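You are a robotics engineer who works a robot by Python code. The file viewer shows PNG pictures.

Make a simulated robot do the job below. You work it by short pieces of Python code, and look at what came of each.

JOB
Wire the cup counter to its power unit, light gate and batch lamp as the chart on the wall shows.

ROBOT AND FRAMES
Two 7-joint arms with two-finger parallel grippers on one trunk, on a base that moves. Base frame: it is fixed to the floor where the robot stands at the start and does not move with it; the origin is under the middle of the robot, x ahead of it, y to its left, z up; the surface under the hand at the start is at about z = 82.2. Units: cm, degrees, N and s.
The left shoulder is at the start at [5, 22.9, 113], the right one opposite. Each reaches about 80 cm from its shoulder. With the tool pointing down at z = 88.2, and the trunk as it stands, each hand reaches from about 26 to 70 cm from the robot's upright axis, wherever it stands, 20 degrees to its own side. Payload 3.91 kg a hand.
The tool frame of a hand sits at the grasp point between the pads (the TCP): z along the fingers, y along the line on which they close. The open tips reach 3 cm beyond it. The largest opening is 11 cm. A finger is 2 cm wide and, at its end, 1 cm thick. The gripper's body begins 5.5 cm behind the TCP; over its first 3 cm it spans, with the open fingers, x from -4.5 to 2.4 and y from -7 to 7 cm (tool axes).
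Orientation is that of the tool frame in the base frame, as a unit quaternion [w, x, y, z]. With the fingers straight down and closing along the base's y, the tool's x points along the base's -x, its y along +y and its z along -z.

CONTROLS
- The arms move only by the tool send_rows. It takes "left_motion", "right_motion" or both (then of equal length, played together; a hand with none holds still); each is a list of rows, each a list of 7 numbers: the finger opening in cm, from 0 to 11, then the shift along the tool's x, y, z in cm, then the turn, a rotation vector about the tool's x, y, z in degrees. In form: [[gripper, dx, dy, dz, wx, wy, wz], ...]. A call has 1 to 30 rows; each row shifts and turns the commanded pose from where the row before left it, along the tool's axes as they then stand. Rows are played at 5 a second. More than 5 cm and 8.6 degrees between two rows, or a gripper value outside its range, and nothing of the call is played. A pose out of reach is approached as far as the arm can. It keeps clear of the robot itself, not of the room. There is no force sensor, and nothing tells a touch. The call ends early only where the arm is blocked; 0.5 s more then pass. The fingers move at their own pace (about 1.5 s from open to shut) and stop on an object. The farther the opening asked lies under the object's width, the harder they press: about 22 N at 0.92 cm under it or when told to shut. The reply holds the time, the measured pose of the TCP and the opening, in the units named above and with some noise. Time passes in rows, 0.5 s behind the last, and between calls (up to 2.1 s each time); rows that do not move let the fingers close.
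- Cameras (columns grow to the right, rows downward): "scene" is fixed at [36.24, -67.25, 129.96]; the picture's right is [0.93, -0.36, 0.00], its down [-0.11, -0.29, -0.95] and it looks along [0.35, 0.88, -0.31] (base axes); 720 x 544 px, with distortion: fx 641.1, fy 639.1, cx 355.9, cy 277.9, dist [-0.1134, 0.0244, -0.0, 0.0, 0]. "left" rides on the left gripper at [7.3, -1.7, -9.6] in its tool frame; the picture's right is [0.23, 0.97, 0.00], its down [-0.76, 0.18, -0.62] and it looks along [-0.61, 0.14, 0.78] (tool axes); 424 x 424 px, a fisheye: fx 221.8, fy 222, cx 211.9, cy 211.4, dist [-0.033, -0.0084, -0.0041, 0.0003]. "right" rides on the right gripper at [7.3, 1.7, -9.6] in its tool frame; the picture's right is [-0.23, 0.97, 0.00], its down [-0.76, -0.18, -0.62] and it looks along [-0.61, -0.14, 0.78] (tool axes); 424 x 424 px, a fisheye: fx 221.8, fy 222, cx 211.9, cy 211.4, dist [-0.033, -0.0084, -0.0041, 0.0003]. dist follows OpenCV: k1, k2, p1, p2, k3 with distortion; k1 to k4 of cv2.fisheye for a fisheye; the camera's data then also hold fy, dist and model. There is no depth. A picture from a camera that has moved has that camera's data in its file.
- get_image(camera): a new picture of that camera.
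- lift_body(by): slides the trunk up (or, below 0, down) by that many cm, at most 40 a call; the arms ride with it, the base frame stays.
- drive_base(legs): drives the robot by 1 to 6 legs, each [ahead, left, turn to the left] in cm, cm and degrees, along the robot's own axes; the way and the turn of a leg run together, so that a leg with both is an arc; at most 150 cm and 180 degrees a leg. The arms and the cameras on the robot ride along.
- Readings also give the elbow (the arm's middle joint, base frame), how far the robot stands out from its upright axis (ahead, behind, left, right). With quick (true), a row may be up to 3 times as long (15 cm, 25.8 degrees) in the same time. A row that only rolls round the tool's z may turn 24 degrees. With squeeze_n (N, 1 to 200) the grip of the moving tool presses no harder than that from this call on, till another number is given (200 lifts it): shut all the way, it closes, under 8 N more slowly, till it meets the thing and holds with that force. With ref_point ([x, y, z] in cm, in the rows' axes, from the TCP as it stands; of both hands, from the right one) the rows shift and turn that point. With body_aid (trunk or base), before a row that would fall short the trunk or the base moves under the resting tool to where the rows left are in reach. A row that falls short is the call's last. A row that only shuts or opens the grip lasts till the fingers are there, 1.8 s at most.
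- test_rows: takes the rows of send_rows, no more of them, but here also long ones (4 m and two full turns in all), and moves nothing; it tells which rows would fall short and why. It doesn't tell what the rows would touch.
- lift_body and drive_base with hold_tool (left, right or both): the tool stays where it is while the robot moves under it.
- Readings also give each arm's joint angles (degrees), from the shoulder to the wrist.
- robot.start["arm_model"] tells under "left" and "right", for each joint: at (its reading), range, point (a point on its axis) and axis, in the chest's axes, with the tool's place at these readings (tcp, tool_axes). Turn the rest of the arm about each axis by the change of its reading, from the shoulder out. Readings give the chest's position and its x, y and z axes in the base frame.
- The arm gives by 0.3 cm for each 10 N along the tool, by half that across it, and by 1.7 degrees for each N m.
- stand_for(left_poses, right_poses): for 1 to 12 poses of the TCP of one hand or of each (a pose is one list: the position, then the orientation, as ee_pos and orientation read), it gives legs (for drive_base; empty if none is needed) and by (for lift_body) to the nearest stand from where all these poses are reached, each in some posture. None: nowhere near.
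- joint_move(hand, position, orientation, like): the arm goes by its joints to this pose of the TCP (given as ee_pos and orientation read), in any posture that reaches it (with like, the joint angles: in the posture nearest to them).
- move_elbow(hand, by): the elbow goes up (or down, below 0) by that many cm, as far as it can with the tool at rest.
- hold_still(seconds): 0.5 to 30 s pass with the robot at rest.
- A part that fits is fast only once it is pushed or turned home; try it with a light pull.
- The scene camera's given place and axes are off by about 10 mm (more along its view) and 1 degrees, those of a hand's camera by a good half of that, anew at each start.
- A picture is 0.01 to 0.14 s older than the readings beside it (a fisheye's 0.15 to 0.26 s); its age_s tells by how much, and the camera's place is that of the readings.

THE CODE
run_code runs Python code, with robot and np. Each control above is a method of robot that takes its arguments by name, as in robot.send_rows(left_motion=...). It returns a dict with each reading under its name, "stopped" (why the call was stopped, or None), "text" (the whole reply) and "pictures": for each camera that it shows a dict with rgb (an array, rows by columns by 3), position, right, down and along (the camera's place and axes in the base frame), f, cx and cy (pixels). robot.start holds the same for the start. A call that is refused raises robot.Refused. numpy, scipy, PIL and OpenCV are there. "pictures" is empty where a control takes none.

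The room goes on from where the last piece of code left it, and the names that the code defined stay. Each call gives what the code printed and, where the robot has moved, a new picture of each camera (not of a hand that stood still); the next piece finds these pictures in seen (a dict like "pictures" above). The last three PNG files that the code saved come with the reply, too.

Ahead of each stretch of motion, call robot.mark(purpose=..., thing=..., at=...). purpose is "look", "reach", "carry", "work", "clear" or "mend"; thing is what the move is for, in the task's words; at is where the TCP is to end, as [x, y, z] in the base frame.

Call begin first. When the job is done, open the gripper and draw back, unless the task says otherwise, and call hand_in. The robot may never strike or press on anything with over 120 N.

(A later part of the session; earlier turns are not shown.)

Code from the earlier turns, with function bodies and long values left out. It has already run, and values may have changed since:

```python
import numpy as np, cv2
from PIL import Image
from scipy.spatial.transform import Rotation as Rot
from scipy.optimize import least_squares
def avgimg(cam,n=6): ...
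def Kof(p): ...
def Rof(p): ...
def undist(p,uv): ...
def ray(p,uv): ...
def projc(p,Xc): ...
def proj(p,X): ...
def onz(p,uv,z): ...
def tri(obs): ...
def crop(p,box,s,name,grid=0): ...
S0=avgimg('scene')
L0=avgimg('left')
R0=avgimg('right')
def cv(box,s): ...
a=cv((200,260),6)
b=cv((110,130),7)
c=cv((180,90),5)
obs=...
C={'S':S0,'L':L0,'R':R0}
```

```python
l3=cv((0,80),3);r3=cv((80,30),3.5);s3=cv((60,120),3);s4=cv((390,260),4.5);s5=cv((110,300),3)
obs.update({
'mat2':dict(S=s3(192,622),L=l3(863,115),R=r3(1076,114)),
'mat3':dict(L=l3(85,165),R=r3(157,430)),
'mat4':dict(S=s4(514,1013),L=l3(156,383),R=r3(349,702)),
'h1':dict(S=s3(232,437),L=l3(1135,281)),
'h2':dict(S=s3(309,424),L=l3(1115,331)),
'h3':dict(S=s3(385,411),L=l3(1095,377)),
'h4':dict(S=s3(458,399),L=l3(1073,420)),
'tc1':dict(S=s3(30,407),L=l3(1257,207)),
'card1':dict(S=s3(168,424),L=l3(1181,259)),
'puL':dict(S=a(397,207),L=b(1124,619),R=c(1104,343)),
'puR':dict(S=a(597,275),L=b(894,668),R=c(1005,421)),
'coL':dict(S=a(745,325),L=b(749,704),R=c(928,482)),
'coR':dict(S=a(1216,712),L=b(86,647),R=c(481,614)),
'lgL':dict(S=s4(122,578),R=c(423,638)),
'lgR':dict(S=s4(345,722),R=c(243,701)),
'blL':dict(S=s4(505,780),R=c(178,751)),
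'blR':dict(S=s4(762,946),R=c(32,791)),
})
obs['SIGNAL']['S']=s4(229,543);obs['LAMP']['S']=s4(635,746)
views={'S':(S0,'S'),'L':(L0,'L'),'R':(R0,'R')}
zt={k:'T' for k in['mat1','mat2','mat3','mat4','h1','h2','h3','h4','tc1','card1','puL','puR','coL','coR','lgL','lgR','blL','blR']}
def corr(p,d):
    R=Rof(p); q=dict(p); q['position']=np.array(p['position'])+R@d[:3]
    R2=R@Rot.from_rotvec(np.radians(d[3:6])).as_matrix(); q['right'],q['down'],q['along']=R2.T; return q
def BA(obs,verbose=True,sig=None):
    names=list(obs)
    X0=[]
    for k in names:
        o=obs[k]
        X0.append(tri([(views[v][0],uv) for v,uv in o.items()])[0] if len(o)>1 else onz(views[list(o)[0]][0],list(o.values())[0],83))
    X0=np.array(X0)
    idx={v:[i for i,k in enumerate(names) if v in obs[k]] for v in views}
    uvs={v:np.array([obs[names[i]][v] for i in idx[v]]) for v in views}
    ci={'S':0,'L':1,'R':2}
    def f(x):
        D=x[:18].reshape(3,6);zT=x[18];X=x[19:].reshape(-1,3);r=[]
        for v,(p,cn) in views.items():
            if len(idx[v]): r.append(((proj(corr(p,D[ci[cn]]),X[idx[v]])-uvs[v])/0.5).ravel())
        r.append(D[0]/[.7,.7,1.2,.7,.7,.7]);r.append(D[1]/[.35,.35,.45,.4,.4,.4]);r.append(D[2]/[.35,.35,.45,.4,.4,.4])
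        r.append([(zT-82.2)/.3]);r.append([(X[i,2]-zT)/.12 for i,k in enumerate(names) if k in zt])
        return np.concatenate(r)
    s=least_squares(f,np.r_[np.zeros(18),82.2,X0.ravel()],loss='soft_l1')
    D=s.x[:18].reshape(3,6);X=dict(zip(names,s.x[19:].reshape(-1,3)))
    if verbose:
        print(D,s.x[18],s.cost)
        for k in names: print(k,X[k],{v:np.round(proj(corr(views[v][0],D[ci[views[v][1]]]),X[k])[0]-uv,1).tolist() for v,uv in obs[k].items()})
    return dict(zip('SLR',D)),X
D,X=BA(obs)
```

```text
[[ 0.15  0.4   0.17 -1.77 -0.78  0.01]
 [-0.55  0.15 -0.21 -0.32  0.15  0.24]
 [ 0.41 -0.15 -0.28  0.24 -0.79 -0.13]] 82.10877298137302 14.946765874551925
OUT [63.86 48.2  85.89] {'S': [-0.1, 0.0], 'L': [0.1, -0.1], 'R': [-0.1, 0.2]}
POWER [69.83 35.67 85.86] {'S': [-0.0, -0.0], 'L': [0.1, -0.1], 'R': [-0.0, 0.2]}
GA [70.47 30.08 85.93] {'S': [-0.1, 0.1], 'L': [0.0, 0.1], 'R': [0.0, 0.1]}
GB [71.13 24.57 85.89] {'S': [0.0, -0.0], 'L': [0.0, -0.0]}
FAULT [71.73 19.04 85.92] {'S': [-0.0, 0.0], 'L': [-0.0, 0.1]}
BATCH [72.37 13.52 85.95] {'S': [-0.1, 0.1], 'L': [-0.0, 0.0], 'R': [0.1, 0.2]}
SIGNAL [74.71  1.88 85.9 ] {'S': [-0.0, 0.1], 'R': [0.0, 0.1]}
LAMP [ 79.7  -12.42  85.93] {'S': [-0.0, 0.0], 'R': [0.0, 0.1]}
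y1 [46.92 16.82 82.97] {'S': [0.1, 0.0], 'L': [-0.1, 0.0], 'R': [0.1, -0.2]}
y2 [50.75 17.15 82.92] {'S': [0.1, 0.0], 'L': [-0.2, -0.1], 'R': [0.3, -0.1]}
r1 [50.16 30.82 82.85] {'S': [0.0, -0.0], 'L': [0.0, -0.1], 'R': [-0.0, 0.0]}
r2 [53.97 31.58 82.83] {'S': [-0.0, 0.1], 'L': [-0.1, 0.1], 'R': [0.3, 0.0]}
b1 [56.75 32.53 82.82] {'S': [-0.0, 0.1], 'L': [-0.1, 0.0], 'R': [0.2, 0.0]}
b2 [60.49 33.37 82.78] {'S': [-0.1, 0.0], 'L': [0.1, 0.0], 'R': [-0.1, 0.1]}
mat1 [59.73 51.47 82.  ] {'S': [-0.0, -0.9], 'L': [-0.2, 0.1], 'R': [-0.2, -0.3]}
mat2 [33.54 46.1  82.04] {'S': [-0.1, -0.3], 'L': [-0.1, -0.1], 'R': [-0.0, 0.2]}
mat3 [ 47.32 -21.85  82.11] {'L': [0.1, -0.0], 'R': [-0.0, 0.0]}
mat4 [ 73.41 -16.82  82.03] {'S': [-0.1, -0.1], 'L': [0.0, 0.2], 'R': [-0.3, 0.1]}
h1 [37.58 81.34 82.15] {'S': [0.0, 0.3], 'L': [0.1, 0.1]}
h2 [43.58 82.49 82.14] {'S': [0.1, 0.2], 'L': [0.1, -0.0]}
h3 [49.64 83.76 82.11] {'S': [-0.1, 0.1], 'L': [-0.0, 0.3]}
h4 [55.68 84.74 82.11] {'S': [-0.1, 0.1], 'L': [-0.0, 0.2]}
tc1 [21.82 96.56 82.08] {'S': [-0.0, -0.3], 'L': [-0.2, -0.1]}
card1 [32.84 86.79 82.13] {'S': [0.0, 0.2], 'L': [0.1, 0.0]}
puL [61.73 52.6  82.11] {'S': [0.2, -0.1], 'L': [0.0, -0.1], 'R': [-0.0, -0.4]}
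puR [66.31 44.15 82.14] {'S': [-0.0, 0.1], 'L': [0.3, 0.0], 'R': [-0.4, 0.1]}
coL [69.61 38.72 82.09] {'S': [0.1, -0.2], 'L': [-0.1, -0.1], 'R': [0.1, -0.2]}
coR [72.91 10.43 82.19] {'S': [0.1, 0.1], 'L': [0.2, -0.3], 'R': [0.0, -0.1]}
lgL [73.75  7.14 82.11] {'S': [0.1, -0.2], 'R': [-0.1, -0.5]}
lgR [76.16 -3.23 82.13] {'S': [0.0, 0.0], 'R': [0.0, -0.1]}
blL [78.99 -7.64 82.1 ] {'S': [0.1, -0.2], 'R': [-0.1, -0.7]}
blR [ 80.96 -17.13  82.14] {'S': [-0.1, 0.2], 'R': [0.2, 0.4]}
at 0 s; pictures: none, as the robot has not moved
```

```python
Sc=corr(S0,D['S']);Lc=corr(L0,D['L']);Rc=corr(R0,D['R'])
def height(p,uv,xy):
    o,d=ray(p,uv); t=np.dot(np.array(xy)-o[:2],d[:2])/np.dot(d[:2],d[:2]); return o+t*d
print('counter top',height(Sc,a(1228,255),X['coR'][:2]))
print('pu top',height(Sc,a(588,40),X['puR'][:2]))
print('lg top',height(Sc,s4(356,512),X['lgR'][:2]))
print('bl top',height(Sc,s4(788,720),X['blR'][:2]))
print('wheels',onz(Lc,(110,40),3),onz(Lc,(182,41),3),onz(Rc,(157,45),3),onz(Rc,(230,25),3))
print('table corner',onz(Rc,r3(56,470),82.1),'green',onz(Rc,r3(75,440),82.1),onz(Rc,(40,55),82.1))
print('legs',onz(Rc,r3(247,243),0),onz(Rc,r3(333,273),0),onz(Lc,l3(952,67),0))
AM=robot.start['arm_model']
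def fk(arm,q,jac=False):
    m=AM[arm];R=np.eye(3);t=np.zeros(3);ax=[];pt=[]
    for i in range(7):
        a_=np.array(m['axis'][i]);a_/=np.linalg.norm(a_);p=np.array(m['point'][i])
        ax.append(R@a_);pt.append(R@p+t)
        Ri=cv2.Rodrigues(a_*np.radians(q[i]-m['at'][i]))[0]
        t=t+R@(p-Ri@p);R=R@Ri
    P=R@np.array(m['tcp'])+t;T=R@np.array(m['tool_axes']).T
    if jac:
        J=np.array([np.r_[np.cross(ax[i],P-pt[i]),ax[i]] for i in range(7)]).T
        return P,T,J,pt
    return P,T
def Rz(d): return Rot.from_euler('z',d,degrees=True).as_matrix()
RD=np.diag([-1.,1,-1])
def Rtool(yaw,tilt): return Rz(yaw)@Rot.from_euler('y',-tilt,degrees=True).as_matrix()@RD
def ik(arm,P,T,q0,it=60,cen=0.15):
    rg=np.array(AM[arm]['range']);q=np.array(q0,float);mid=rg.mean(1);hw=(rg[:,1]-rg[:,0])/2
    for k in range(it):
        p,t,J,pt=fk(arm,q,True)
        e=np.r_[P-p,20*Rot.from_matrix(T@t.T).as_rotvec()];J=J.copy();J[3:]*=20
        Ji=J.T@np.linalg.inv(J@J.T+1.0*np.eye(6))
        n=np.linalg.svd(J)[2][-1]
        g=-((q-mid)/hw)**5/hw*100
        dq=Ji@e+(cen*n*(n@g) if k<it-5 else 0)
        dq*=min(1,0.3/max(1e-9,abs(dq).max()))
        q=np.clip(q+np.degrees(dq),rg[:,0],rg[:,1])
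    return q,np.linalg.norm(e),np.min(np.minimum(q-rg[:,0],rg[:,1]-q)),pt[3]
TH=27
yaws=dict(OUT=28.5,POWER=6.6,GB=6.6,BATCH=6.6,SIGNAL=13,LAMP=11.7)
def keyposes():
    out=[]
    for pl,so in [('b2','POWER'),('b1','OUT'),('y1','GB'),('y2','SIGNAL'),('r2','LAMP'),('r1','BATCH')]:
        out.append((pl,X[pl]+Rz(101)@[-1.2,0,2.55],Rtool(101,TH)))
        out.append((so,X[so]+Rz(yaws[so])@[-2.6,0,2.55],Rtool(yaws[so],TH)))
    return out
def tochest(P,T,b):
    R=Rz(b[2]);return R.T@(P-np.array([b[0],b[1],b[3]])),R.T@T
rng=np.random.default_rng(0)
b_=(7,25,11.4,113)
for nm,P,T in keyposes():
    Pc,Tc=tochest(P,T,b_)
    sols=[]
    for q0 in ([50,40,-40,60,120,-60,0],[50,40,-40,60,-60,60,-150],[50,40,-40,60,-60,60,150],[30,60,0,60,-120,-60,0]):
        q,e,m,el=ik('right',Pc,Tc,q0)
        if e<.2: sols.append((np.round(q).astype(int).tolist(),round(m)))
    print(nm,sols)
```

```text
counter top [72.91 10.43 94.67]
pu top [66.32 44.14 90.21]
lg top [76.06 -3.17 89.26]
bl top [ 80.84 -17.02  89.19]
wheels [ 16.75 -33.72   3.  ] [15.77  8.96  3.  ] [ 13.08 -23.78   3.  ] [11.79 16.3   3.  ]
table corner [ 47.58 -30.94  82.1 ] green [ 45.97 -28.26  82.1 ] [ 11.85 -35.78  82.1 ]
legs [ 43.52 -37.71   0.  ] [ 53.18 -25.35   0.  ] [28.76 94.57  0.  ]
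b2 [([67, 22, -72, 73, 86, -72, -45], 43), ([71, 23, -79, 73, -89, 68, 135], 37)]
POWER [([78, 9, -86, 68, 54, -76, 67], 32), ([87, 8, -100, 68, -115, 69, -108], 31), ([56, -1, -46, 68, 18, -91, 47], 22)]
b1 [([65, 27, -73, 85, 84, -71, -38], 44), ([68, 28, -78, 85, -93, 68, 142], 30)]
OUT [([78, -5, -86, 60, 56, -71, 52], 18), ([85, -6, -99, 60, -112, 64, -125], 17), ([65, -9, -64, 60, 35, -80, 42], 14)]
y1 [([47, 60, -60, 119, 84, -71, -38], 25), ([50, 61, -64, 119, -95, 69, 142], 25)]
GB [([76, 28, -83, 83, 54, -75, 63], 40), ([86, 27, -98, 83, -118, 68, -112], 46), ([44, 5, -26, 83, 10, -97, 29], 18)]
y2 [([51, 56, -62, 111, 87, -72, -43], 33), ([55, 57, -67, 111, -92, 70, 137], 33)]
SIGNAL [([66, 56, -69, 84, 65, -65, 26], 50), ([77, 57, -85, 84, -109, 59, -151], 21), ([42, 0, 25, 84, -6, -98, -27], 17)]
r2 [([63, 31, -73, 93, 82, -71, -33], 44), ([66, 31, -76, 93, -96, 69, 147], 25)]
LAMP [([66, 55, -61, 55, 76, -63, -4], 52), ([66, 7, 61, 55, -30, -83, -52], 30)]
r1 [([61, 34, -73, 103, 79, -70, -27], 41), ([61, 34, -73, 103, -101, 70, 153], 19)]
BATCH [([72, 43, -78, 89, 56, -72, 53], 43), ([82, 44, -92, 89, -118, 66, -123], 46), ([37, 6, -5, 89, 4, -99, 9], 16)]
at 0 s; pictures: none, as the robot has not moved
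```

```python
for b_ in [(7,25,11.4,113),(7,29,11.4,113),(5,28,11.4,113)]:
    print(b_)
    q=[67,22,-72,73,86,-72,-45]
    for nm,P,T in keyposes():
        Pc,Tc=tochest(P,T,b_)
        q,e,m,el=ik('right',Pc,Tc,[67,30,-72,73,70,-72,0])
        print('  ',nm,np.round(q).astype(int).tolist(),round(e,2),round(m),Rz(b_[2])@el+[b_[0],b_[1],b_[3]])
b_=(6,28,11.4,113)
nm,P,T=keyposes()[0]
Ph=P-T[:,2]*14
q1,e,m,el=ik('right',*tochest(Ph,T,b_),[67,30,-72,73,70,-72,0]);print(Ph,q1)
q0=np.array(AM['right']['at'])
for s in np.linspace(0,1,11):
    p,t=fk('right',q0+(q1-q0)*s);print(round(s,1),Rz(b_[2])@p+[b_[0],b_[1],b_[3]],Rz(b_[2])@t[:,2])
print('left hand',Rz(b_[2])@np.array(AM['left']['tcp'])+[b_[0],b_[1],b_[3]])
rs=[robot.get_image(camera='scene') for _ in range(8)]
print(rs[0].keys())
for r in rs: print(r.get('right_ee_pos'),r.get('right_orientation'),r.get('robot x, y, heading'))
```

```text
(7, 25, 11.4, 113)
   b2 [68, 23, -74, 73, 87, -71, -45] 0.0 44 [ 45.32  -1.04 102.54]
   POWER [76, 9, -83, 68, 51, -78, 66] 0.0 32 [ 46.51   6.9  106.01]
   b1 [66, 28, -75, 85, 85, -70, -38] 0.0 45 [ 44.62  -3.71 102.16]
   OUT [77, -5, -84, 60, 54, -72, 51] 0.0 18 [ 44.78  14.24 106.16]
   y1 [55, 62, -70, 119, 87, -66, -38] 0.0 25 [ 35.21 -19.58 104.19]
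   GB [74, 27, -80, 83, 52, -77, 61] 0.0 38 [ 45.79  -3.23 105.46]
   y2 [58, 58, -70, 111, 90, -68, -43] 0.0 33 [ 36.82 -18.02 103.83]
   SIGNAL [65, 56, -67, 84, 64, -66, 26] 0.0 49 [ 38.54 -17.   105.65]
   r2 [65, 31, -76, 93, 84, -69, -33] 0.0 46 [ 43.96  -5.68 101.96]
   LAMP [66, 55, -61, 55, 76, -63, -4] 0.0 52 [ 38.74 -16.94 106.11]
   r1 [64, 35, -76, 103, 81, -68, -27] 0.0 41 [ 43.15  -7.54 101.69]
   BATCH [70, 43, -75, 89, 55, -74, 52] 0.0 41 [ 42.58 -11.36 105.31]
(7, 29, 11.4, 113)
   b2 [67, 29, -73, 78, 89, -72, -47] 0.0 43 [ 44.57  -0.5  102.58]
   POWER [76, 16, -82, 76, 51, -78, 66] 0.0 37 [ 46.64   6.84 105.79]
   b1 [65, 34, -74, 89, 87, -70, -40] 0.0 45 [ 43.58  -3.13 102.32]
   OUT [76, 3, -84, 71, 54, -73, 53] 0.0 26 [ 45.93  13.89 105.63]
   y1 [52, 69, -68, 120, 91, -65, -45] 0.0 24 [ 32.59 -17.94 105.63]
   GB [73, 34, -78, 87, 53, -76, 59] 0.0 39 [ 44.76  -2.65 105.35]
   y2 [55, 64, -68, 111, 93, -68, -49] 0.0 33 [ 34.53 -16.36 104.87]
   SIGNAL [63, 59, -65, 82, 68, -64, 20] 0.0 51 [ 37.12 -14.54 105.96]
   r2 [64, 38, -74, 97, 85, -69, -36] 0.0 46 [ 42.68  -5.09 102.22]
   LAMP [66, 56, -59, 48, 79, -63, -13] 0.0 46 [ 38.71 -13.06 106.35]
   r1 [62, 42, -75, 107, 82, -68, -30] 0.0 37 [ 41.6   -7.02 102.07]
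   BATCH [68, 49, -72, 91, 56, -72, 48] 0.0 43 [ 40.94  -9.97 105.41]
(5, 28, 11.4, 113)
   b2 [68, 25, -73, 71, 89, -72, -50] 0.0 43 [ 43.16   0.6  102.79]
   POWER [76, 12, -81, 68, 51, -77, 62] 0.0 35 [ 44.62   7.81 105.79]
   b1 [66, 31, -74, 83, 88, -71, -43] 0.0 44 [ 42.26  -2.33 102.43]
   OUT [76, 0, -83, 62, 55, -71, 48] 0.0 23 [ 43.55  14.66 105.85]
   y1 [54, 65, -68, 115, 91, -67, -46] 0.0 29 [ 32.1  -17.7  104.95]
   GB [73, 30, -78, 81, 53, -75, 56] 0.0 40 [ 43.36  -1.77 105.31]
   y2 [57, 60, -68, 107, 93, -69, -50] 0.0 37 [ 33.99 -16.   104.38]
   SIGNAL [65, 55, -65, 76, 67, -65, 18] 0.0 50 [ 36.74 -13.8  105.68]
   r2 [65, 35, -74, 91, 86, -70, -39] 0.0 45 [ 41.43  -4.45 102.28]
   LAMP [69, 50, -59, 39, 77, -63, -16] 0.0 37 [ 38.84 -11.53 106.47]
   r1 [63, 39, -75, 101, 84, -69, -33] 0.0 43 [ 40.4   -6.55 102.09]
   BATCH [69, 45, -73, 85, 56, -72, 45] 0.0 43 [ 40.1   -9.17 105.31]
[61.93 25.95 97.81] [ 82.08  36.58 -74.11  79.68 101.61 -81.49 -47.88]
0.0 [ 46.72  36.76 117.53] [ 0.  0. -1.]
0.1 [ 43.08  41.51 118.09] [-0.32  0.33 -0.89]
0.2 [ 41.15  45.21 122.39] [-0.55  0.61 -0.56]
0.3 [ 43.08  47.24 128.49] [-0.57  0.81 -0.14]
0.4 [ 49.36  47.31 133.39] [-0.34  0.91  0.23]
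0.5 [ 58.44  45.53 134.38] [0.04 0.92 0.4 ]
0.6 [ 67.42  42.33 130.25] [0.43 0.85 0.3 ]
0.7 [ 73.23  38.36 121.81] [ 0.66  0.75 -0.02]
0.8 [ 73.94  34.19 111.61] [ 0.63  0.65 -0.43]
0.9 [ 69.56  30.1  102.79] [ 0.35  0.55 -0.76]
1.0 [61.93 25.95 97.81] [-0.09  0.45 -0.89]
left hand [ 33.2   63.43 119.24]
dict_keys(['stopped', 'text', 'taken', 'pictures'])
None None None
None None None
None None None
None None None
None None None
None None None
None None None
None None None
at 0 s; pictures: none, as the robot has not moved
```

```python
th=np.radians(11.4)
V=np.array([[np.sin(th),-(1-np.cos(th))],[1-np.cos(th),np.sin(th)]])/th
al=np.linalg.solve(V,[6,27.5]);print(al)
robot.mark(purpose='reach',thing='blue lead plug',at=[60.7,32.2,85.4])
r=robot.drive_base(legs=[[float(al[0]),float(al[1]),11.4]])
print(r['text'])
```

```text
[ 8.72 26.81]
t: 3.1
left_ee_pos: [32.96, 63.26, 119.16]
left_orientation: [0.0, -0.1, 0.995, -0.001]
left_grip_width: 11.0
left_joint angles: [-7.6, 129.1, 36.2, 108.9, 135.2, -97.2, 37.5]
left_elbow: [5.61, 74.84, 133.25]
right_ee_pos: [46.5, 36.64, 117.59]
right_orientation: [-0.001, -0.1, 0.995, 0.0]
right_grip_width: 11.0
right_joint angles: [108.1, 8.1, -69.4, 79.5, -75.0, 115.2, -101.9]
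right_elbow: [44.29, 9.72, 123.15]
trunk travel left (down, up): [-35.0, 15.3]
robot x, y, heading: [5.63, 27.74, 11.4]
stands out: [46.1, 29.5, 53.6, 32.2]
chest position: [5.73, 27.83, 113.01]
chest axes: [[0.98, 0.1991, 0.0002], [-0.1991, 0.98, 0.0006], [-0.0001, -0.0006, 1.0]]
at 3 s; pictures: scene, right, left
```

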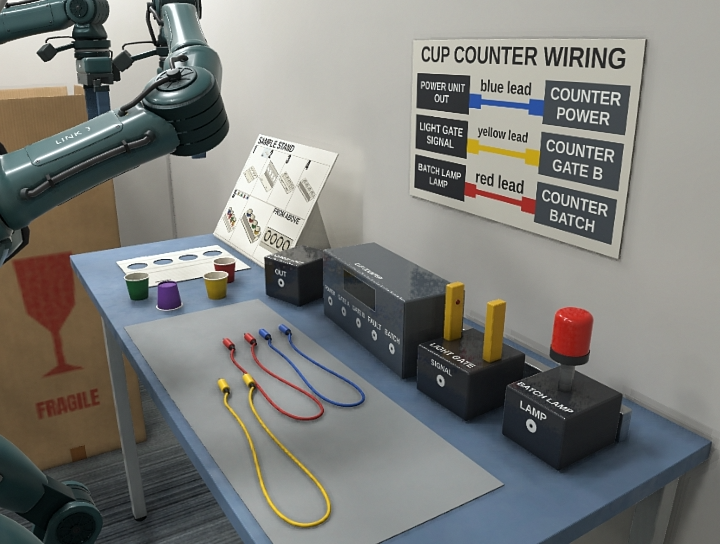

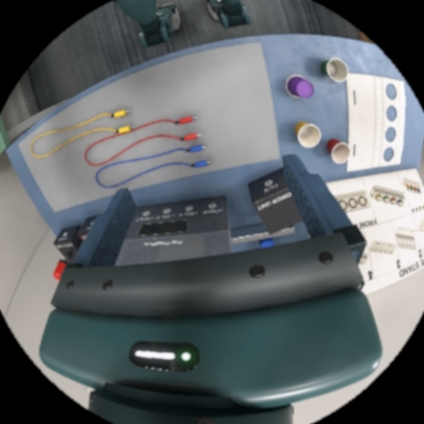

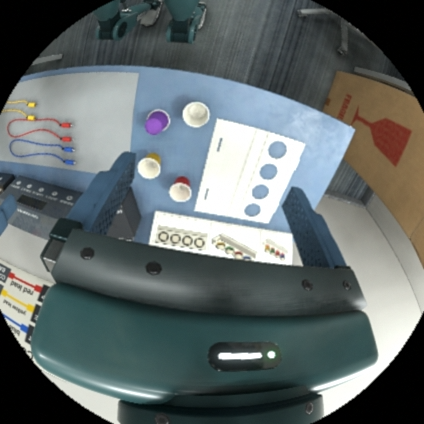

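```python
ps=[robot.get_image(camera='right') for _ in range(5)]
print(ps[0]['text'],ps[0]['taken'])
for p in ps: print(np.array(p['pictures']['right']['position']).tolist(),np.array(p['pictures']['right']['along']).tolist())
R1=avgimg('right',10);L1=avgimg('left',8)
def overlay(p,pts,box,s,name,lab=True):
    a_=crop(p,box,s,None,10 if s>4 else 20)
    for k,P in pts.items():
        u,v=proj(p,P)[0];x=int(round((u-box[0]+.5)*s));y=int(round((v-box[1]+.5)*s))
        if abs(x)>5000 or abs(y)>5000: continue
        cv2.drawMarker(a_,(x,y),(0,255,0),cv2.MARKER_CROSS,7,1)
        if lab: cv2.putText(a_,str(k),(x+8,y-8),0,0.4,(0,255,0),1)
    if name: Image.fromarray(a_).save(name)
    return a_
overlay(corr(R1,D['R']),X,(90,95,300,245),6,'a.png')
overlay(corr(R1,D['R']),X,(0,20,424,270),3,'b.png')
overlay(corr(L1,D['L']),X,(0,60,370,240),3.5,'c.png');
```

```text
taken 
[39.07, 36.85, 127.06] [0.6229, -0.0171, -0.7821]
[39.07, 36.85, 127.06] [0.6229, -0.0171, -0.7821]
[39.07, 36.85, 127.06] [0.6229, -0.0171, -0.7821]
[39.07, 36.85, 127.06] [0.6229, -0.0171, -0.7821]
[39.07, 36.85, 127.06] [0.6229, -0.0171, -0.7821]
at 3 s; pictures: a.png, b.png, c.png
```

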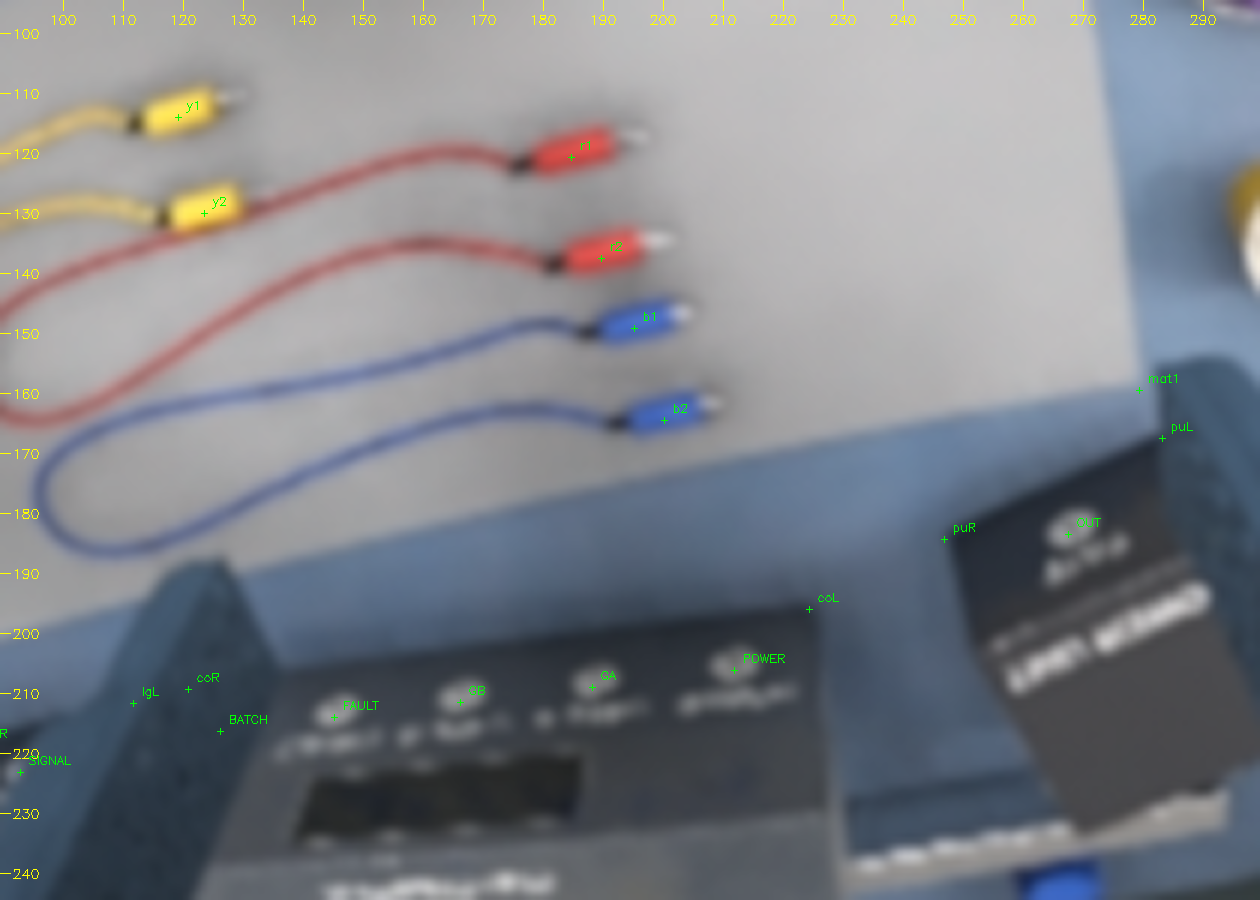

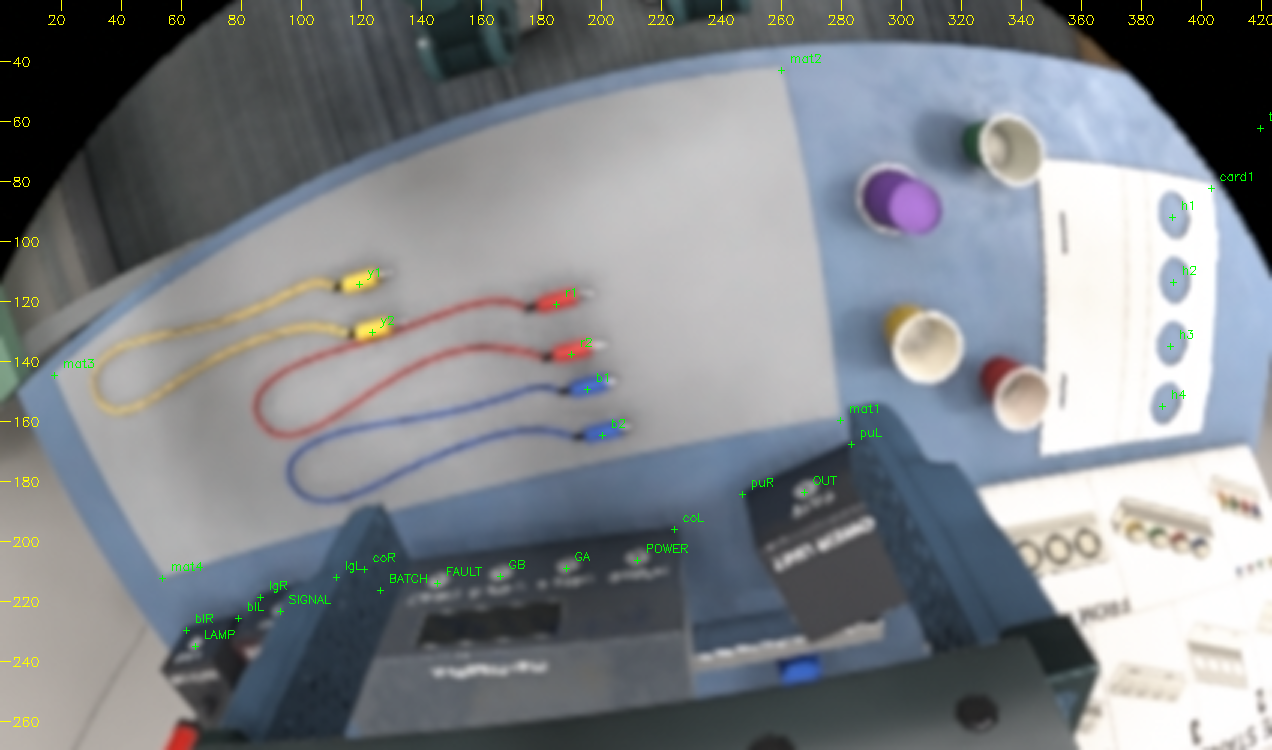

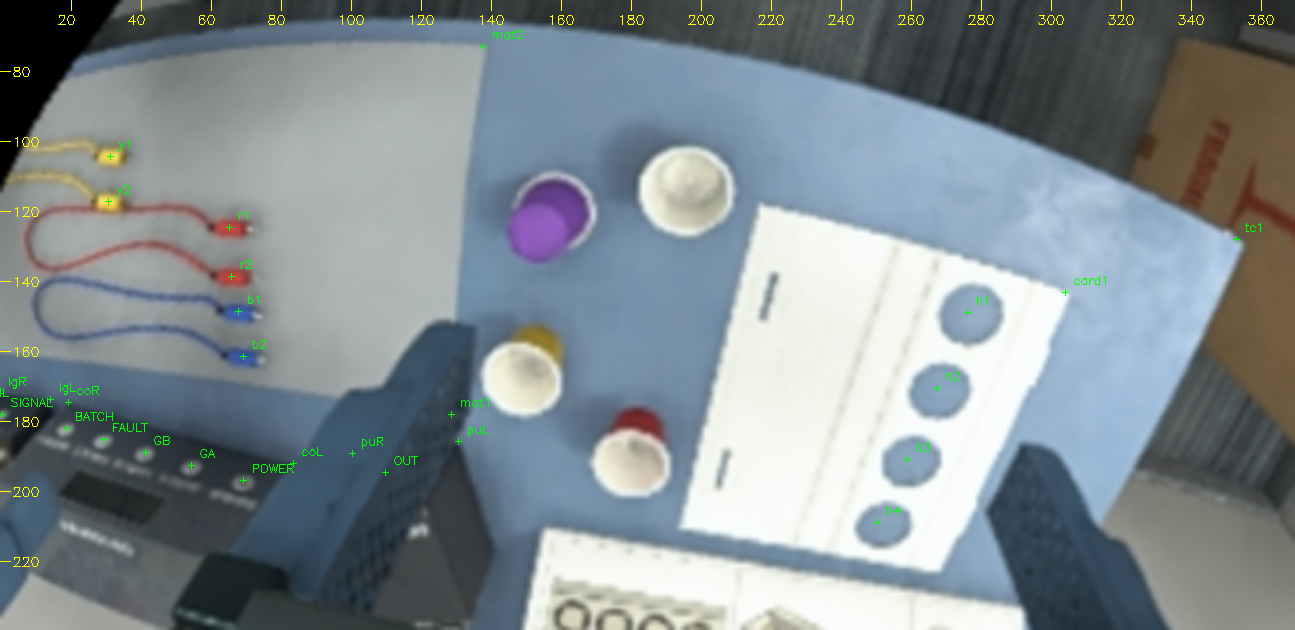

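```python
c6=cv((90,95),6);c3=cv((0,20),3);c35=cv((0,60),3.5)
views['R1']=(R1,'R');views['L1']=(L1,'L')
for k,uv in dict(y1=c6(180,111),y2=c6(206,208),r1=c6(573,151),r2=c6(603,251),b1=c6(637,322),b2=c6(666,414),OUT=c6(1072,528),POWER=c6(736,665),GA=c6(595,683),GB=c6(463,697),FAULT=c6(337,712),
   h1=c3(1174,215),h2=c3(1175,280),h3=c3(1172,343),h4=c3(1165,402),mat2=c3(783,67),mat4=c3(162,577),LAMP=c3(196,643)).items(): obs[k]['R1']=uv
for k,uv in dict(h1=c35(971,314),h2=c35(940,391),h3=c35(911,462),h4=c35(883,525),mat2=c35(486,44),POWER=c35(243,482),GA=c35(191,467),GB=c35(144,454),FAULT=c35(102,441),BATCH=c35(65,429)).items(): obs[k]['L1']=uv
D,X=BA(obs,False);print(D);print({k:X[k] for k in ['b1','b2','POWER','OUT']})
def quat(T):
    x,y,z,w=Rot.from_matrix(T).as_quat();return [float(w),float(x),float(y),float(z)]
def mat(q): return Rot.from_quat([q[1],q[2],q[3],q[0]]).as_matrix()
b_=(5.73,27.83,11.45,113.03)
T=Rtool(101,TH);G=X['b2']+Rz(101)@[-1.2,0,2.55]
Ph=G-T[:,2]*18+np.array([-3,0,0])
q1,e,m,el=ik('right',*tochest(Ph,T,b_),[67,30,-72,73,70,-72,0]);print(Ph,q1)
for s in np.linspace(0,1,11):
    p,t=fk('right',q0+(q1-q0)*s);p=Rz(b_[2])@p+[b_[0],b_[1],b_[3]];t=Rz(b_[2])@t;print(round(s,1),p,p+t@[0,6.5,3],p+t@[0,-6.5,3])
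robot.mark(purpose='reach',thing='blue lead plug',at=G.round(1).tolist())
try:
    r=robot.joint_move(hand='right',position=Ph.tolist(),orientation=quat(T),like=q1.tolist());print(r['text'])
except robot.Refused as ex: print('REFUSED',ex)
```

```text
{'S': array([ 0.51,  0.33, -0.08, -1.74, -1.02, -0.09]), 'L': array([-0.66, -0.04, -0.44, -0.45,  0.49,  0.12]), 'R': array([ 0.38, -0.03, -0.37,  0.25, -0.61, -0.35])}
{'b1': array([56.64, 32.71, 82.82]), 'b2': array([60.39, 33.55, 82.79]), 'POWER': array([69.76, 35.9 , 85.9 ]), 'OUT': array([63.7 , 48.47, 85.91])}
[ 59.18  24.36 101.38] [ 86.11  41.42 -74.65  87.24 105.1  -83.02 -43.58]
0.0 [ 46.44  36.63 117.56] [ 45.15  43.   114.56] [ 47.73  30.26 114.56]
0.1 [ 42.59  41.13 118.32] [ 41.19  48.15 118.08] [ 42.05  36.11 113.25]
0.2 [ 40.31  44.54 122.85] [ 40.37  51.4  124.89] [ 36.94  41.34 117.4 ]
0.3 [ 41.81  46.28 129.22] [ 44.36  52.34 132.06] [ 35.81  45.06 125.51]
0.4 [ 47.61  46.16 134.49] [ 52.57  51.03 136.2 ] [ 40.49  46.72 134.13]
0.5 [ 56.28  44.31 135.95] [ 62.39  47.92 134.99] [ 50.25  46.2  139.32]
0.6 [ 64.97  41.17 132.34] [ 70.26  43.69 128.23] [ 62.07  43.83 138.32]
0.7 [ 70.62  37.3  124.41] [ 73.25  39.01 117.97] [ 71.8   40.22 130.84]
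0.8 [ 71.27  33.15 114.63] [ 70.25  34.3  107.64] [ 76.    36.03 119.16]
0.9 [ 66.85  28.9  106.13] [ 62.4   29.57 100.57] [ 73.39  31.62 107.2 ]
1.0 [ 59.18  24.36 101.38] [52.54 24.45 98.71] [65.3  26.93 98.71]
t: 8.1
left_ee_pos: [33.03, 63.42, 119.23]
left_orientation: [0.0, -0.101, 0.995, -0.001]
left_grip_width: 11.0
left_joint angles: [-7.6, 129.2, 36.2, 108.7, 135.3, -97.4, 37.4]
left_elbow: [6.04, 74.91, 133.03]
right_ee_pos: [59.29, 24.37, 101.3]
right_orientation: [-0.147, 0.75, -0.619, -0.179]
right_grip_width: 11.0
right_joint angles: [88.4, 41.9, -77.7, 87.3, 107.0, -81.7, -43.8]
right_elbow: [42.87, -7.46, 112.53]
trunk travel left (down, up): [-35.0, 15.3]
robot x, y, heading: [5.63, 27.77, 11.4]
stands out: [58.6, 29.5, 53.7, 49.0]
chest position: [5.82, 27.85, 112.82]
chest axes: [[0.9799, 0.1993, -0.0001], [-0.1993, 0.9799, 0.0], [0.0001, 0.0, 1.0]]
at 8 s; pictures: scene, right
```

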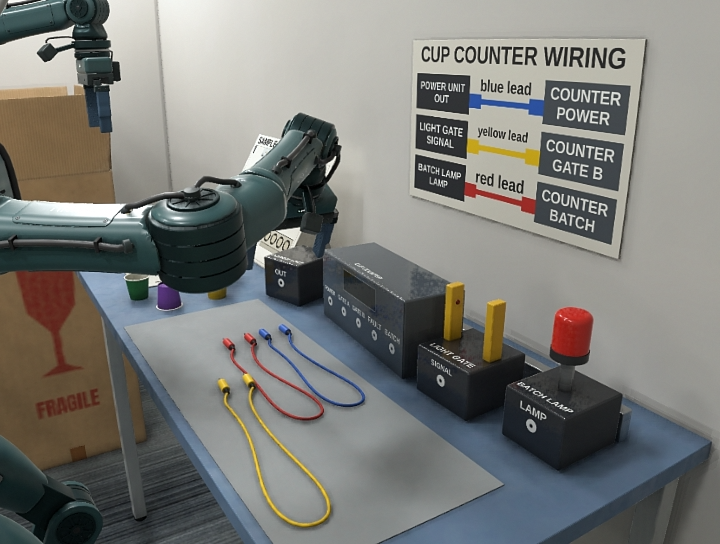

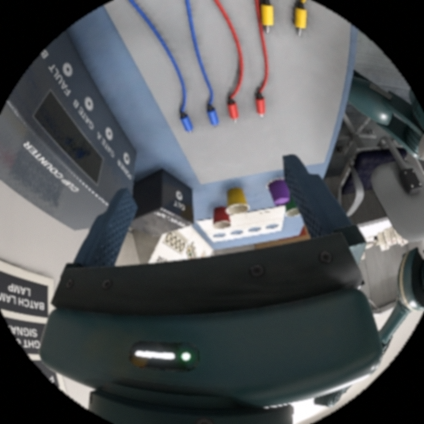

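```python
R2=avgimg('right',8)
print(R2['position'],R2['along'])
overlay(corr(R2,D['R']),X,(160,0,320,145),7,'a.png',False)
overlay(corr(R2,D['R']),X,(30,40,200,230),6,'b.png',False);
```

```text
[ 59.62  13.42 106.68] [-0.03  0.91 -0.42]
at 8 s; pictures: a.png, b.png
```

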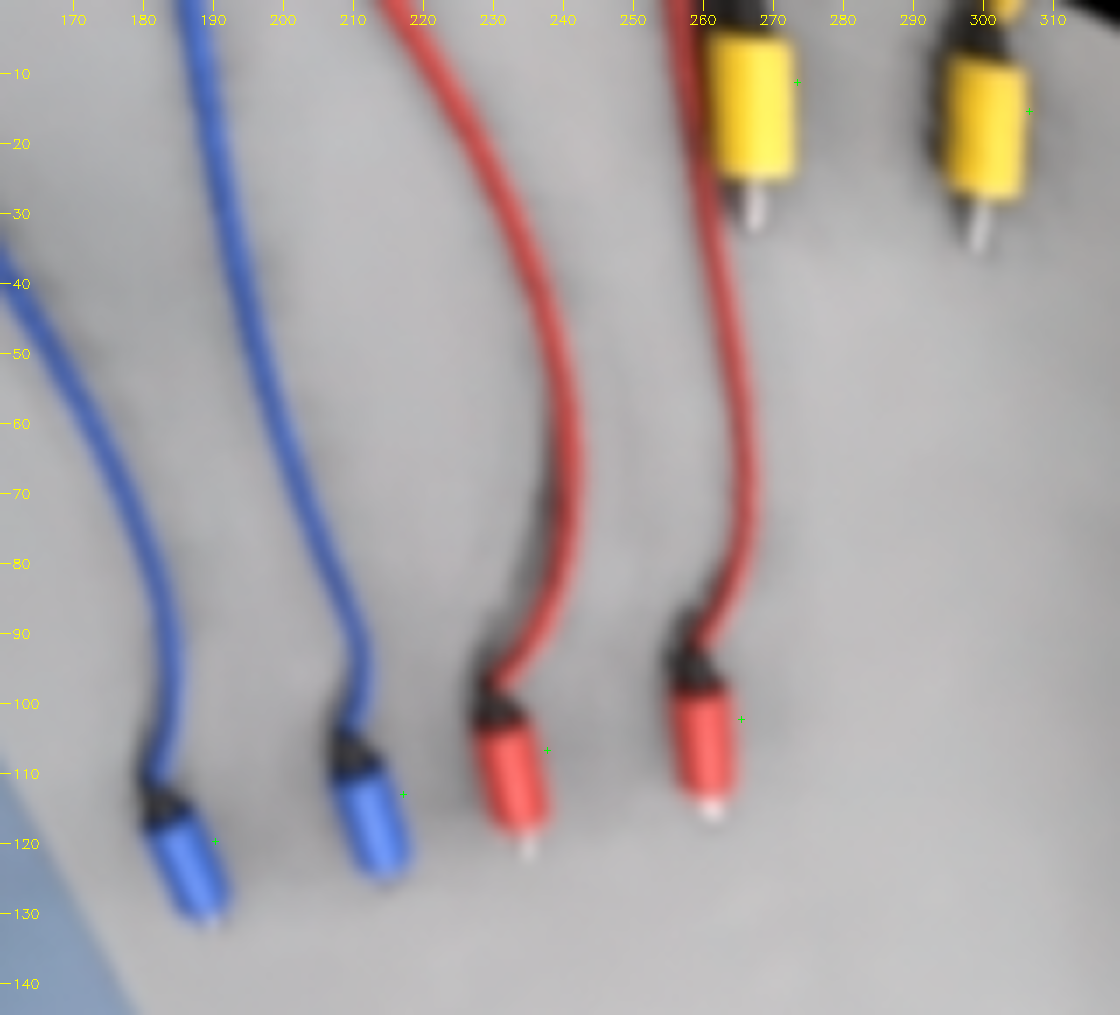

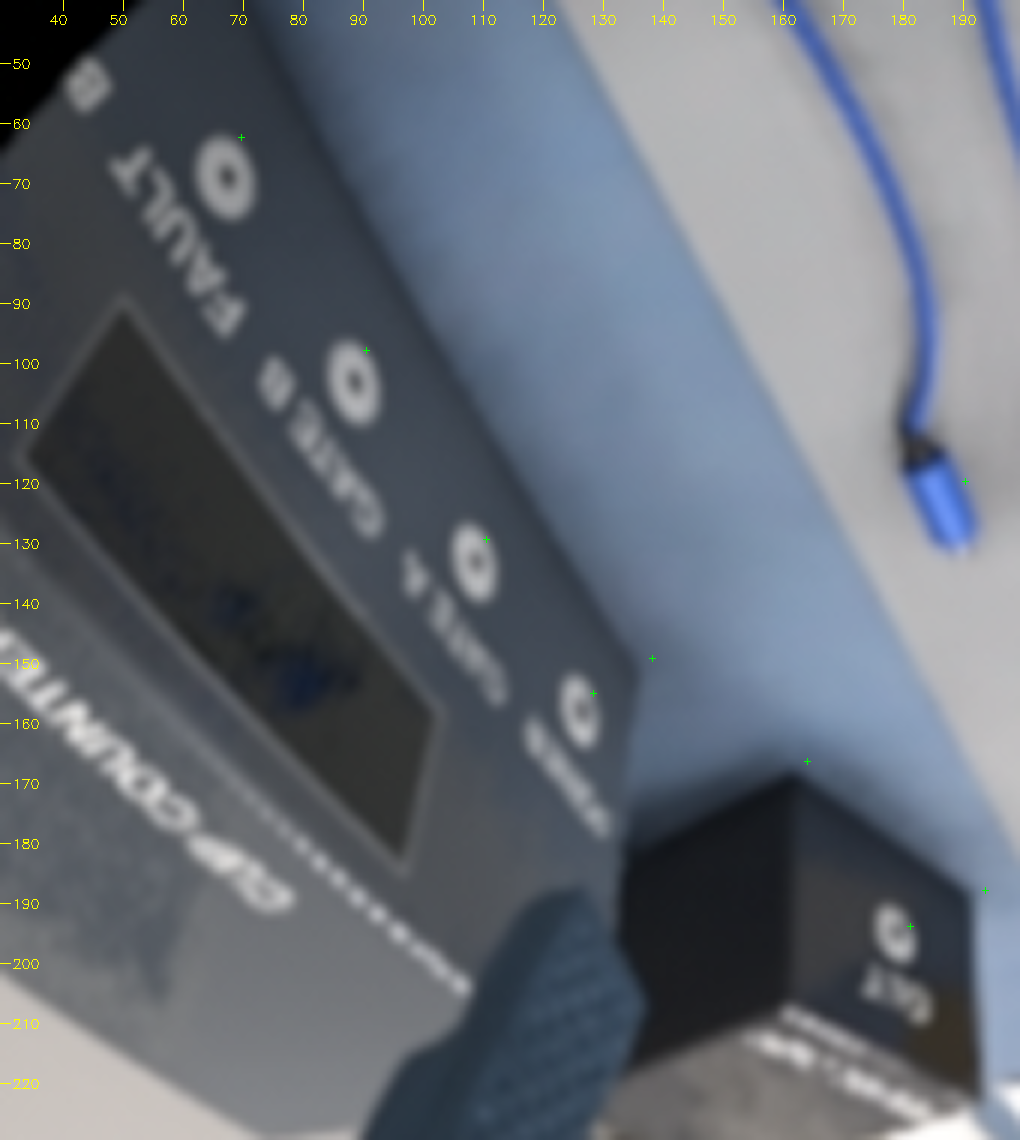

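```python
c7=cv((160,0),7);c6=cv((30,40),6)
views['R2']=(R2,'R')
for k,uv in dict(y2=c7(753,104),y1=c7(986,126),r1=c7(705,740),r2=c7(511,776),b1=c7(372,820),b2=c7(187,866),FAULT=c6(225,178),GB=c6(353,382),GA=c6(475,563),POWER=c6(580,712),OUT=c6(895,933),puR=c6(793,768),coL=c6(643,675),puL=c6(971,897)).items(): obs[k]['R2']=uv
def BA(obs,verbose=False,extra=None,sp=0.05,sr=0.1,zT0=82.2):
    names=[k for k in obs if len(obs[k])>0]
    X0=np.array([X[k] if k in X else (tri([(views[v][0],uv) for v,uv in obs[k].items()])[0] if len(obs[k])>1 else onz(views[list(obs[k])[0]][0],list(obs[k].values())[0],83)) for k in names])
    vs=list(views);nv=len(vs)
    idx={v:[i for i,k in enumerate(names) if v in obs[k]] for v in vs}
    uvs={v:np.array([obs[names[i]][v][:2] for i in idx[v]]) for v in vs}
    sg={v:np.array([(obs[names[i]][v][2] if len(obs[names[i]][v])>2 else (0.35 if names[i] in SOCK else 0.7)) for i in idx[v]]) for v in vs}
    ci={'S':0,'L':1,'R':2}
    zi=[i for i,k in enumerate(names) if k in zt];si=[i for i,k in enumerate(names) if k in SOCK]
    def un(x): return x[:18].reshape(3,6),x[18],x[19:19+6*nv].reshape(nv,6),x[19+6*nv:].reshape(-1,3)
    def f(x):
        D,zT,E,XX=un(x);r=[]
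        for j,v in enumerate(vs):
            p,cn=views[v]
            if len(idx[v]): r.append(((proj(corr(p,D[ci[cn]]+E[j]),XX[idx[v]])-uvs[v])/sg[v][:,None]).ravel())
        r.append(D[0]/[.8,.8,1.3,1,1,1]);r.append(D[1]/[.5,.5,.7,.6,.6,.6]);r.append(D[2]/[.5,.5,.7,.6,.6,.6])
        r.append((E/np.array([sp]*3+[sr]*3)).ravel())
        r.append([(zT-zT0)/.3]);r.append((XX[zi,2]-zT)/.1);r.append((XX[si,2]-XX[si,2].mean())/.03)
        if extra: r.append(extra(D,dict(zip(names,XX))))
        return np.concatenate(r)
    s=least_squares(f,np.r_[D['S'],D['L'],D['R'],82.1,np.zeros(6*nv),X0.ravel()],loss='soft_l1')
    Dn,zT,E,XX=un(s.x);Xn=dict(zip(names,XX))
    global VC,ZT,COV
    ZT=zT;VC={v:corr(views[v][0],Dn[ci[views[v][1]]]+E[j]) for j,v in enumerate(vs)}
    COV=np.linalg.inv(s.jac.T@s.jac);sd=np.sqrt(np.diag(COV))
    print('D',Dn,'sd R',sd[12:18],'zT',round(zT,3),'cost',round(s.cost,1))
    if verbose:
        print(dict(zip(vs,E)))
        for k in names: print(k,Xn[k],{v:np.round(proj(VC[v],Xn[k])[0]-uv[:2],1).tolist() for v,uv in obs[k].items()})
    return dict(zip('SLR',Dn)),Xn
SOCK=['OUT','POWER','GA','GB','FAULT','BATCH','SIGNAL','LAMP']
D,X=BA(obs,True)
p=VC['R2'];zc=X['y2'][2]
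for nm,pts in dict(y2=[(753,33),(753,180),(754,230),(712,105),(795,105)],y1=[(990,57),(983,198),(977,252),(948,125),(1026,130)]).items():
    Q=[onz(p,c7(*q),zc) for q in pts];print(nm,Q,np.linalg.norm(Q[1]-Q[0]),np.linalg.norm(Q[2]-Q[1]),np.linalg.norm(Q[4]-Q[3]))
```

```text
D [[ 0.62  0.23  0.48 -1.67 -1.17 -0.16]
 [-0.17  0.18 -0.39 -0.35  0.59 -0.02]
 [ 0.95 -0.11 -0.52  0.07 -0.59 -0.38]] sd R [0.13 0.23 0.2  0.16 0.16 0.17] zT 82.138 cost 15.4
{'S': array([ 0.  ,  0.  ,  0.  , -0.01, -0.01, -0.  ]), 'L': array([-0.  ,  0.02, -0.01, -0.06, -0.01, -0.02]), 'R': array([-0.  , -0.02, -0.  ,  0.08, -0.01, -0.03]), 'R1': array([ 0.01,  0.01,  0.01, -0.02,  0.02,  0.  ]), 'L1': array([ 0.  , -0.01,  0.01,  0.05,  0.03,  0.02]), 'R2': array([ 0.  ,  0.01, -0.01, -0.04, -0.03,  0.01])}
OUT [63.72 49.08 85.96] {'S': [-0.0, 0.0], 'L': [0.0, -0.1], 'R': [-0.1, 0.1], 'R1': [-0.1, 0.0], 'R2': [0.0, 0.3]}
POWER [69.8  36.52 85.96] {'S': [0.0, -0.2], 'L': [-0.0, -0.1], 'R': [-0.0, 0.2], 'R1': [0.0, -0.1], 'L1': [-0.0, -0.0], 'R2': [0.0, -0.0]}
GA [70.49 30.95 85.97] {'S': [-0.1, 0.1], 'L': [0.1, 0.1], 'R': [0.0, 0.0], 'R1': [0.1, -0.3], 'L1': [-0.0, 0.1], 'R2': [-0.2, -0.1]}
GB [71.18 25.41 85.96] {'S': [-0.0, -0.1], 'L': [-0.0, 0.0], 'R1': [-0.1, 0.0], 'L1': [0.1, -0.2], 'R2': [-0.0, 0.1]}
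FAULT [71.85 19.87 85.97] {'S': [0.1, -0.0], 'L': [0.0, 0.1], 'R1': [0.1, 0.0], 'L1': [0.1, -0.1], 'R2': [0.0, -0.1]}
BATCH [72.53 14.33 85.97] {'S': [-0.0, 0.2], 'L': [-0.0, 0.0], 'R': [0.1, 0.1], 'L1': [0.0, 0.0]}
SIGNAL [74.94  2.62 85.96] {'S': [-0.0, -0.0], 'R': [-0.0, 0.1]}
LAMP [ 80.05 -11.7   85.97] {'S': [-0.0, 0.1], 'R': [0.0, -0.0], 'R1': [-0.0, 0.2]}
y1 [46.96 17.42 82.97] {'S': [0.1, 0.1], 'L': [-0.2, 0.0], 'R': [-0.2, -0.2], 'R1': [-0.0, 0.2], 'R2': [0.0, 0.3]}
y2 [50.79 17.78 82.94] {'S': [0.1, 0.1], 'L': [-0.3, -0.1], 'R': [0.0, -0.1], 'R1': [-0.1, -0.0], 'R2': [-0.0, 0.2]}
r1 [50.11 31.52 82.88] {'S': [0.1, -0.1], 'L': [0.0, -0.0], 'R': [-0.1, -0.0], 'R1': [0.1, 0.0], 'R2': [0.1, -0.0]}
r2 [53.93 32.32 82.88] {'S': [0.0, 0.0], 'L': [-0.1, 0.1], 'R': [0.3, -0.0], 'R1': [0.2, 0.2], 'R2': [0.2, -0.3]}
b1 [56.7  33.31 82.87] {'S': [-0.0, -0.0], 'L': [-0.0, 0.1], 'R': [0.2, -0.0], 'R1': [0.0, 0.1], 'R2': [0.0, -0.2]}
b2 [60.46 34.16 82.84] {'S': [-0.0, -0.0], 'L': [0.1, 0.1], 'R': [-0.1, 0.1], 'R1': [0.1, 0.0], 'R2': [0.1, -0.1]}
mat1 [59.55 52.29 82.1 ] {'S': [-0.0, -1.0], 'L': [-0.3, 0.1], 'R': [-0.1, -0.4]}
mat2 [33.28 46.77 82.09] {'S': [-0.2, -0.4], 'L': [0.1, -0.1], 'R': [-0.0, -0.0], 'R1': [-0.3, -0.1], 'L1': [-0.0, 0.5]}
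mat3 [ 47.6  -21.33  82.14] {'L': [-0.2, -0.1], 'R': [0.1, 0.0]}
mat4 [ 73.77 -16.17  82.08] {'S': [-0.1, -0.3], 'L': [-0.3, 0.2], 'R': [-0.4, 0.1], 'R1': [0.1, -0.1]}
h1 [37.08 82.3  82.16] {'S': [0.0, 0.3], 'L': [0.1, 0.1], 'R1': [0.0, 0.0], 'L1': [0.0, -0.0]}
h2 [43.12 83.55 82.15] {'S': [0.1, 0.2], 'L': [0.2, 0.0], 'R1': [0.0, 0.1], 'L1': [0.0, -0.1]}
h3 [49.19 84.85 82.14] {'S': [-0.1, 0.2], 'L': [-0.0, 0.2], 'R1': [0.1, 0.2], 'L1': [0.0, -0.2]}
h4 [55.24 85.99 82.13] {'S': [-0.2, 0.1], 'L': [0.2, 0.1], 'R1': [0.1, 0.5], 'L1': [-0.1, -0.2]}
tc1 [21.13 97.46 82.12] {'S': [-0.1, -0.3], 'L': [-0.3, -0.0]}
card1 [32.27 87.78 82.15] {'S': [0.0, 0.2], 'L': [0.1, 0.1]}
puL [61.57 53.52 82.15] {'S': [0.3, -0.1], 'L': [0.0, -0.1], 'R': [0.1, -0.5], 'R2': [-0.0, -0.0]}
puR [66.23 45.   82.15] {'S': [0.1, 0.4], 'L': [0.1, -0.1], 'R': [-0.5, -0.0], 'R2': [0.1, 0.4]}
coL [69.55 39.64 82.14] {'S': [-0.0, -0.2], 'L': [0.0, -0.2], 'R': [0.2, -0.4], 'R2': [-0.3, -0.2]}
coR [73.11 11.25 82.18] {'S': [0.2, 0.1], 'L': [0.2, -0.2], 'R': [0.1, -0.2]}
lgL [73.95  7.92 82.14] {'S': [0.2, -0.2], 'R': [-0.1, -0.6]}
lgR [76.45 -2.48 82.15] {'S': [0.1, 0.0], 'R': [0.1, -0.2]}
blL [79.31 -6.9  82.14] {'S': [0.2, -0.2], 'R': [-0.1, -0.8]}
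blR [ 81.35 -16.41  82.15] {'S': [-0.1, 0.2], 'R': [0.2, 0.3]}
y2 [array([50.89, 16.36, 82.94]), array([50.67, 19.23, 82.94]), array([50.57, 20.2 , 82.94]), array([51.42, 17.86, 82.94]), array([50.13, 17.66, 82.94])] 2.8771604104237722 0.9808972709170563 1.305065774198143
y1 [array([47.07, 15.94, 82.94]), array([46.8 , 18.86, 82.94]), array([46.73, 19.99, 82.94]), array([47.6 , 17.53, 82.94]), array([46.25, 17.27, 82.94])] 2.9344862884059957 1.1301724701983522 1.3769354563790943
at 8 s; pictures: none, as the robot has not moved
```

```python
r_=robot.start
Tt=mat(r_['right_orientation'])
Rm=np.array([[-0.2272,0.9738,0],[-0.7604,-0.1777,-0.6247],[-0.6084,-0.1415,0.7809]]).T
print(Tt.T@Rof(R0),Tt.T@Rof(R0)-Rm)
print(mat([-0.147,0.75,-0.619,-0.179]).T@Rof(R2))
# nominal mount: looks at a point on the tool axis
pm=np.array([7.3,1.7,-9.6])
u_,s_,vt_=np.linalg.svd(Rm);Rm=u_@vt_
def toolcam(d=None):
    p=dict(R2);p['position']=pm.copy();p['right'],p['down'],p['along']=Rm.T
    return corr(p,D['R'] if d is None else d)
def tcp_of(p):
    T=Rof(p)@Rm.T;return np.array(p['position'])-T@pm,T
print(tcp_of(R2)[0],tcp_of(R1)[0],tcp_of(R0)[0])
fp={f'{x},{y},{z}':np.array([x,y,z]) for x in(-1,1) for y in(-5.5,5.5,-6.5,6.5) for z in (3,)}
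fp.update({f'{x},{y},{z}':np.array([x,y,z]) for x in(-1,1) for y in(-5.5,5.5) for z in (0,)})
a1=overlay(toolcam(),fp,(80,170,160,270),8,None);a2=overlay(toolcam(),fp,(265,140,345,240),8,None)
Image.fromarray(np.hstack([a1,a2])).save('a.png')
tc=toolcam();tc['rgb']=R0['rgb']
a1=overlay(tc,fp,(80,170,160,270),8,None);a2=overlay(tc,fp,(265,140,345,240),8,None)
Image.fromarray((255*(np.hstack([a1,a2])/255.)**0.7).astype(np.uint8)).save('b.png')
```

```text
[[-0.23 -0.76 -0.61]
 [ 0.97 -0.18 -0.14]
 [-0.   -0.62  0.78]] [[ 0. -0. -0.]
 [ 0. -0. -0.]
 [-0.  0. -0.]]
[[-0.23 -0.76 -0.61]
 [ 0.97 -0.18 -0.14]
 [-0.   -0.62  0.78]]
[ 59.2   24.39 101.4 ] [ 46.54  36.65 117.45] [ 41.67   0.59 117.52]
at 8 s; pictures: a.png, b.png
```

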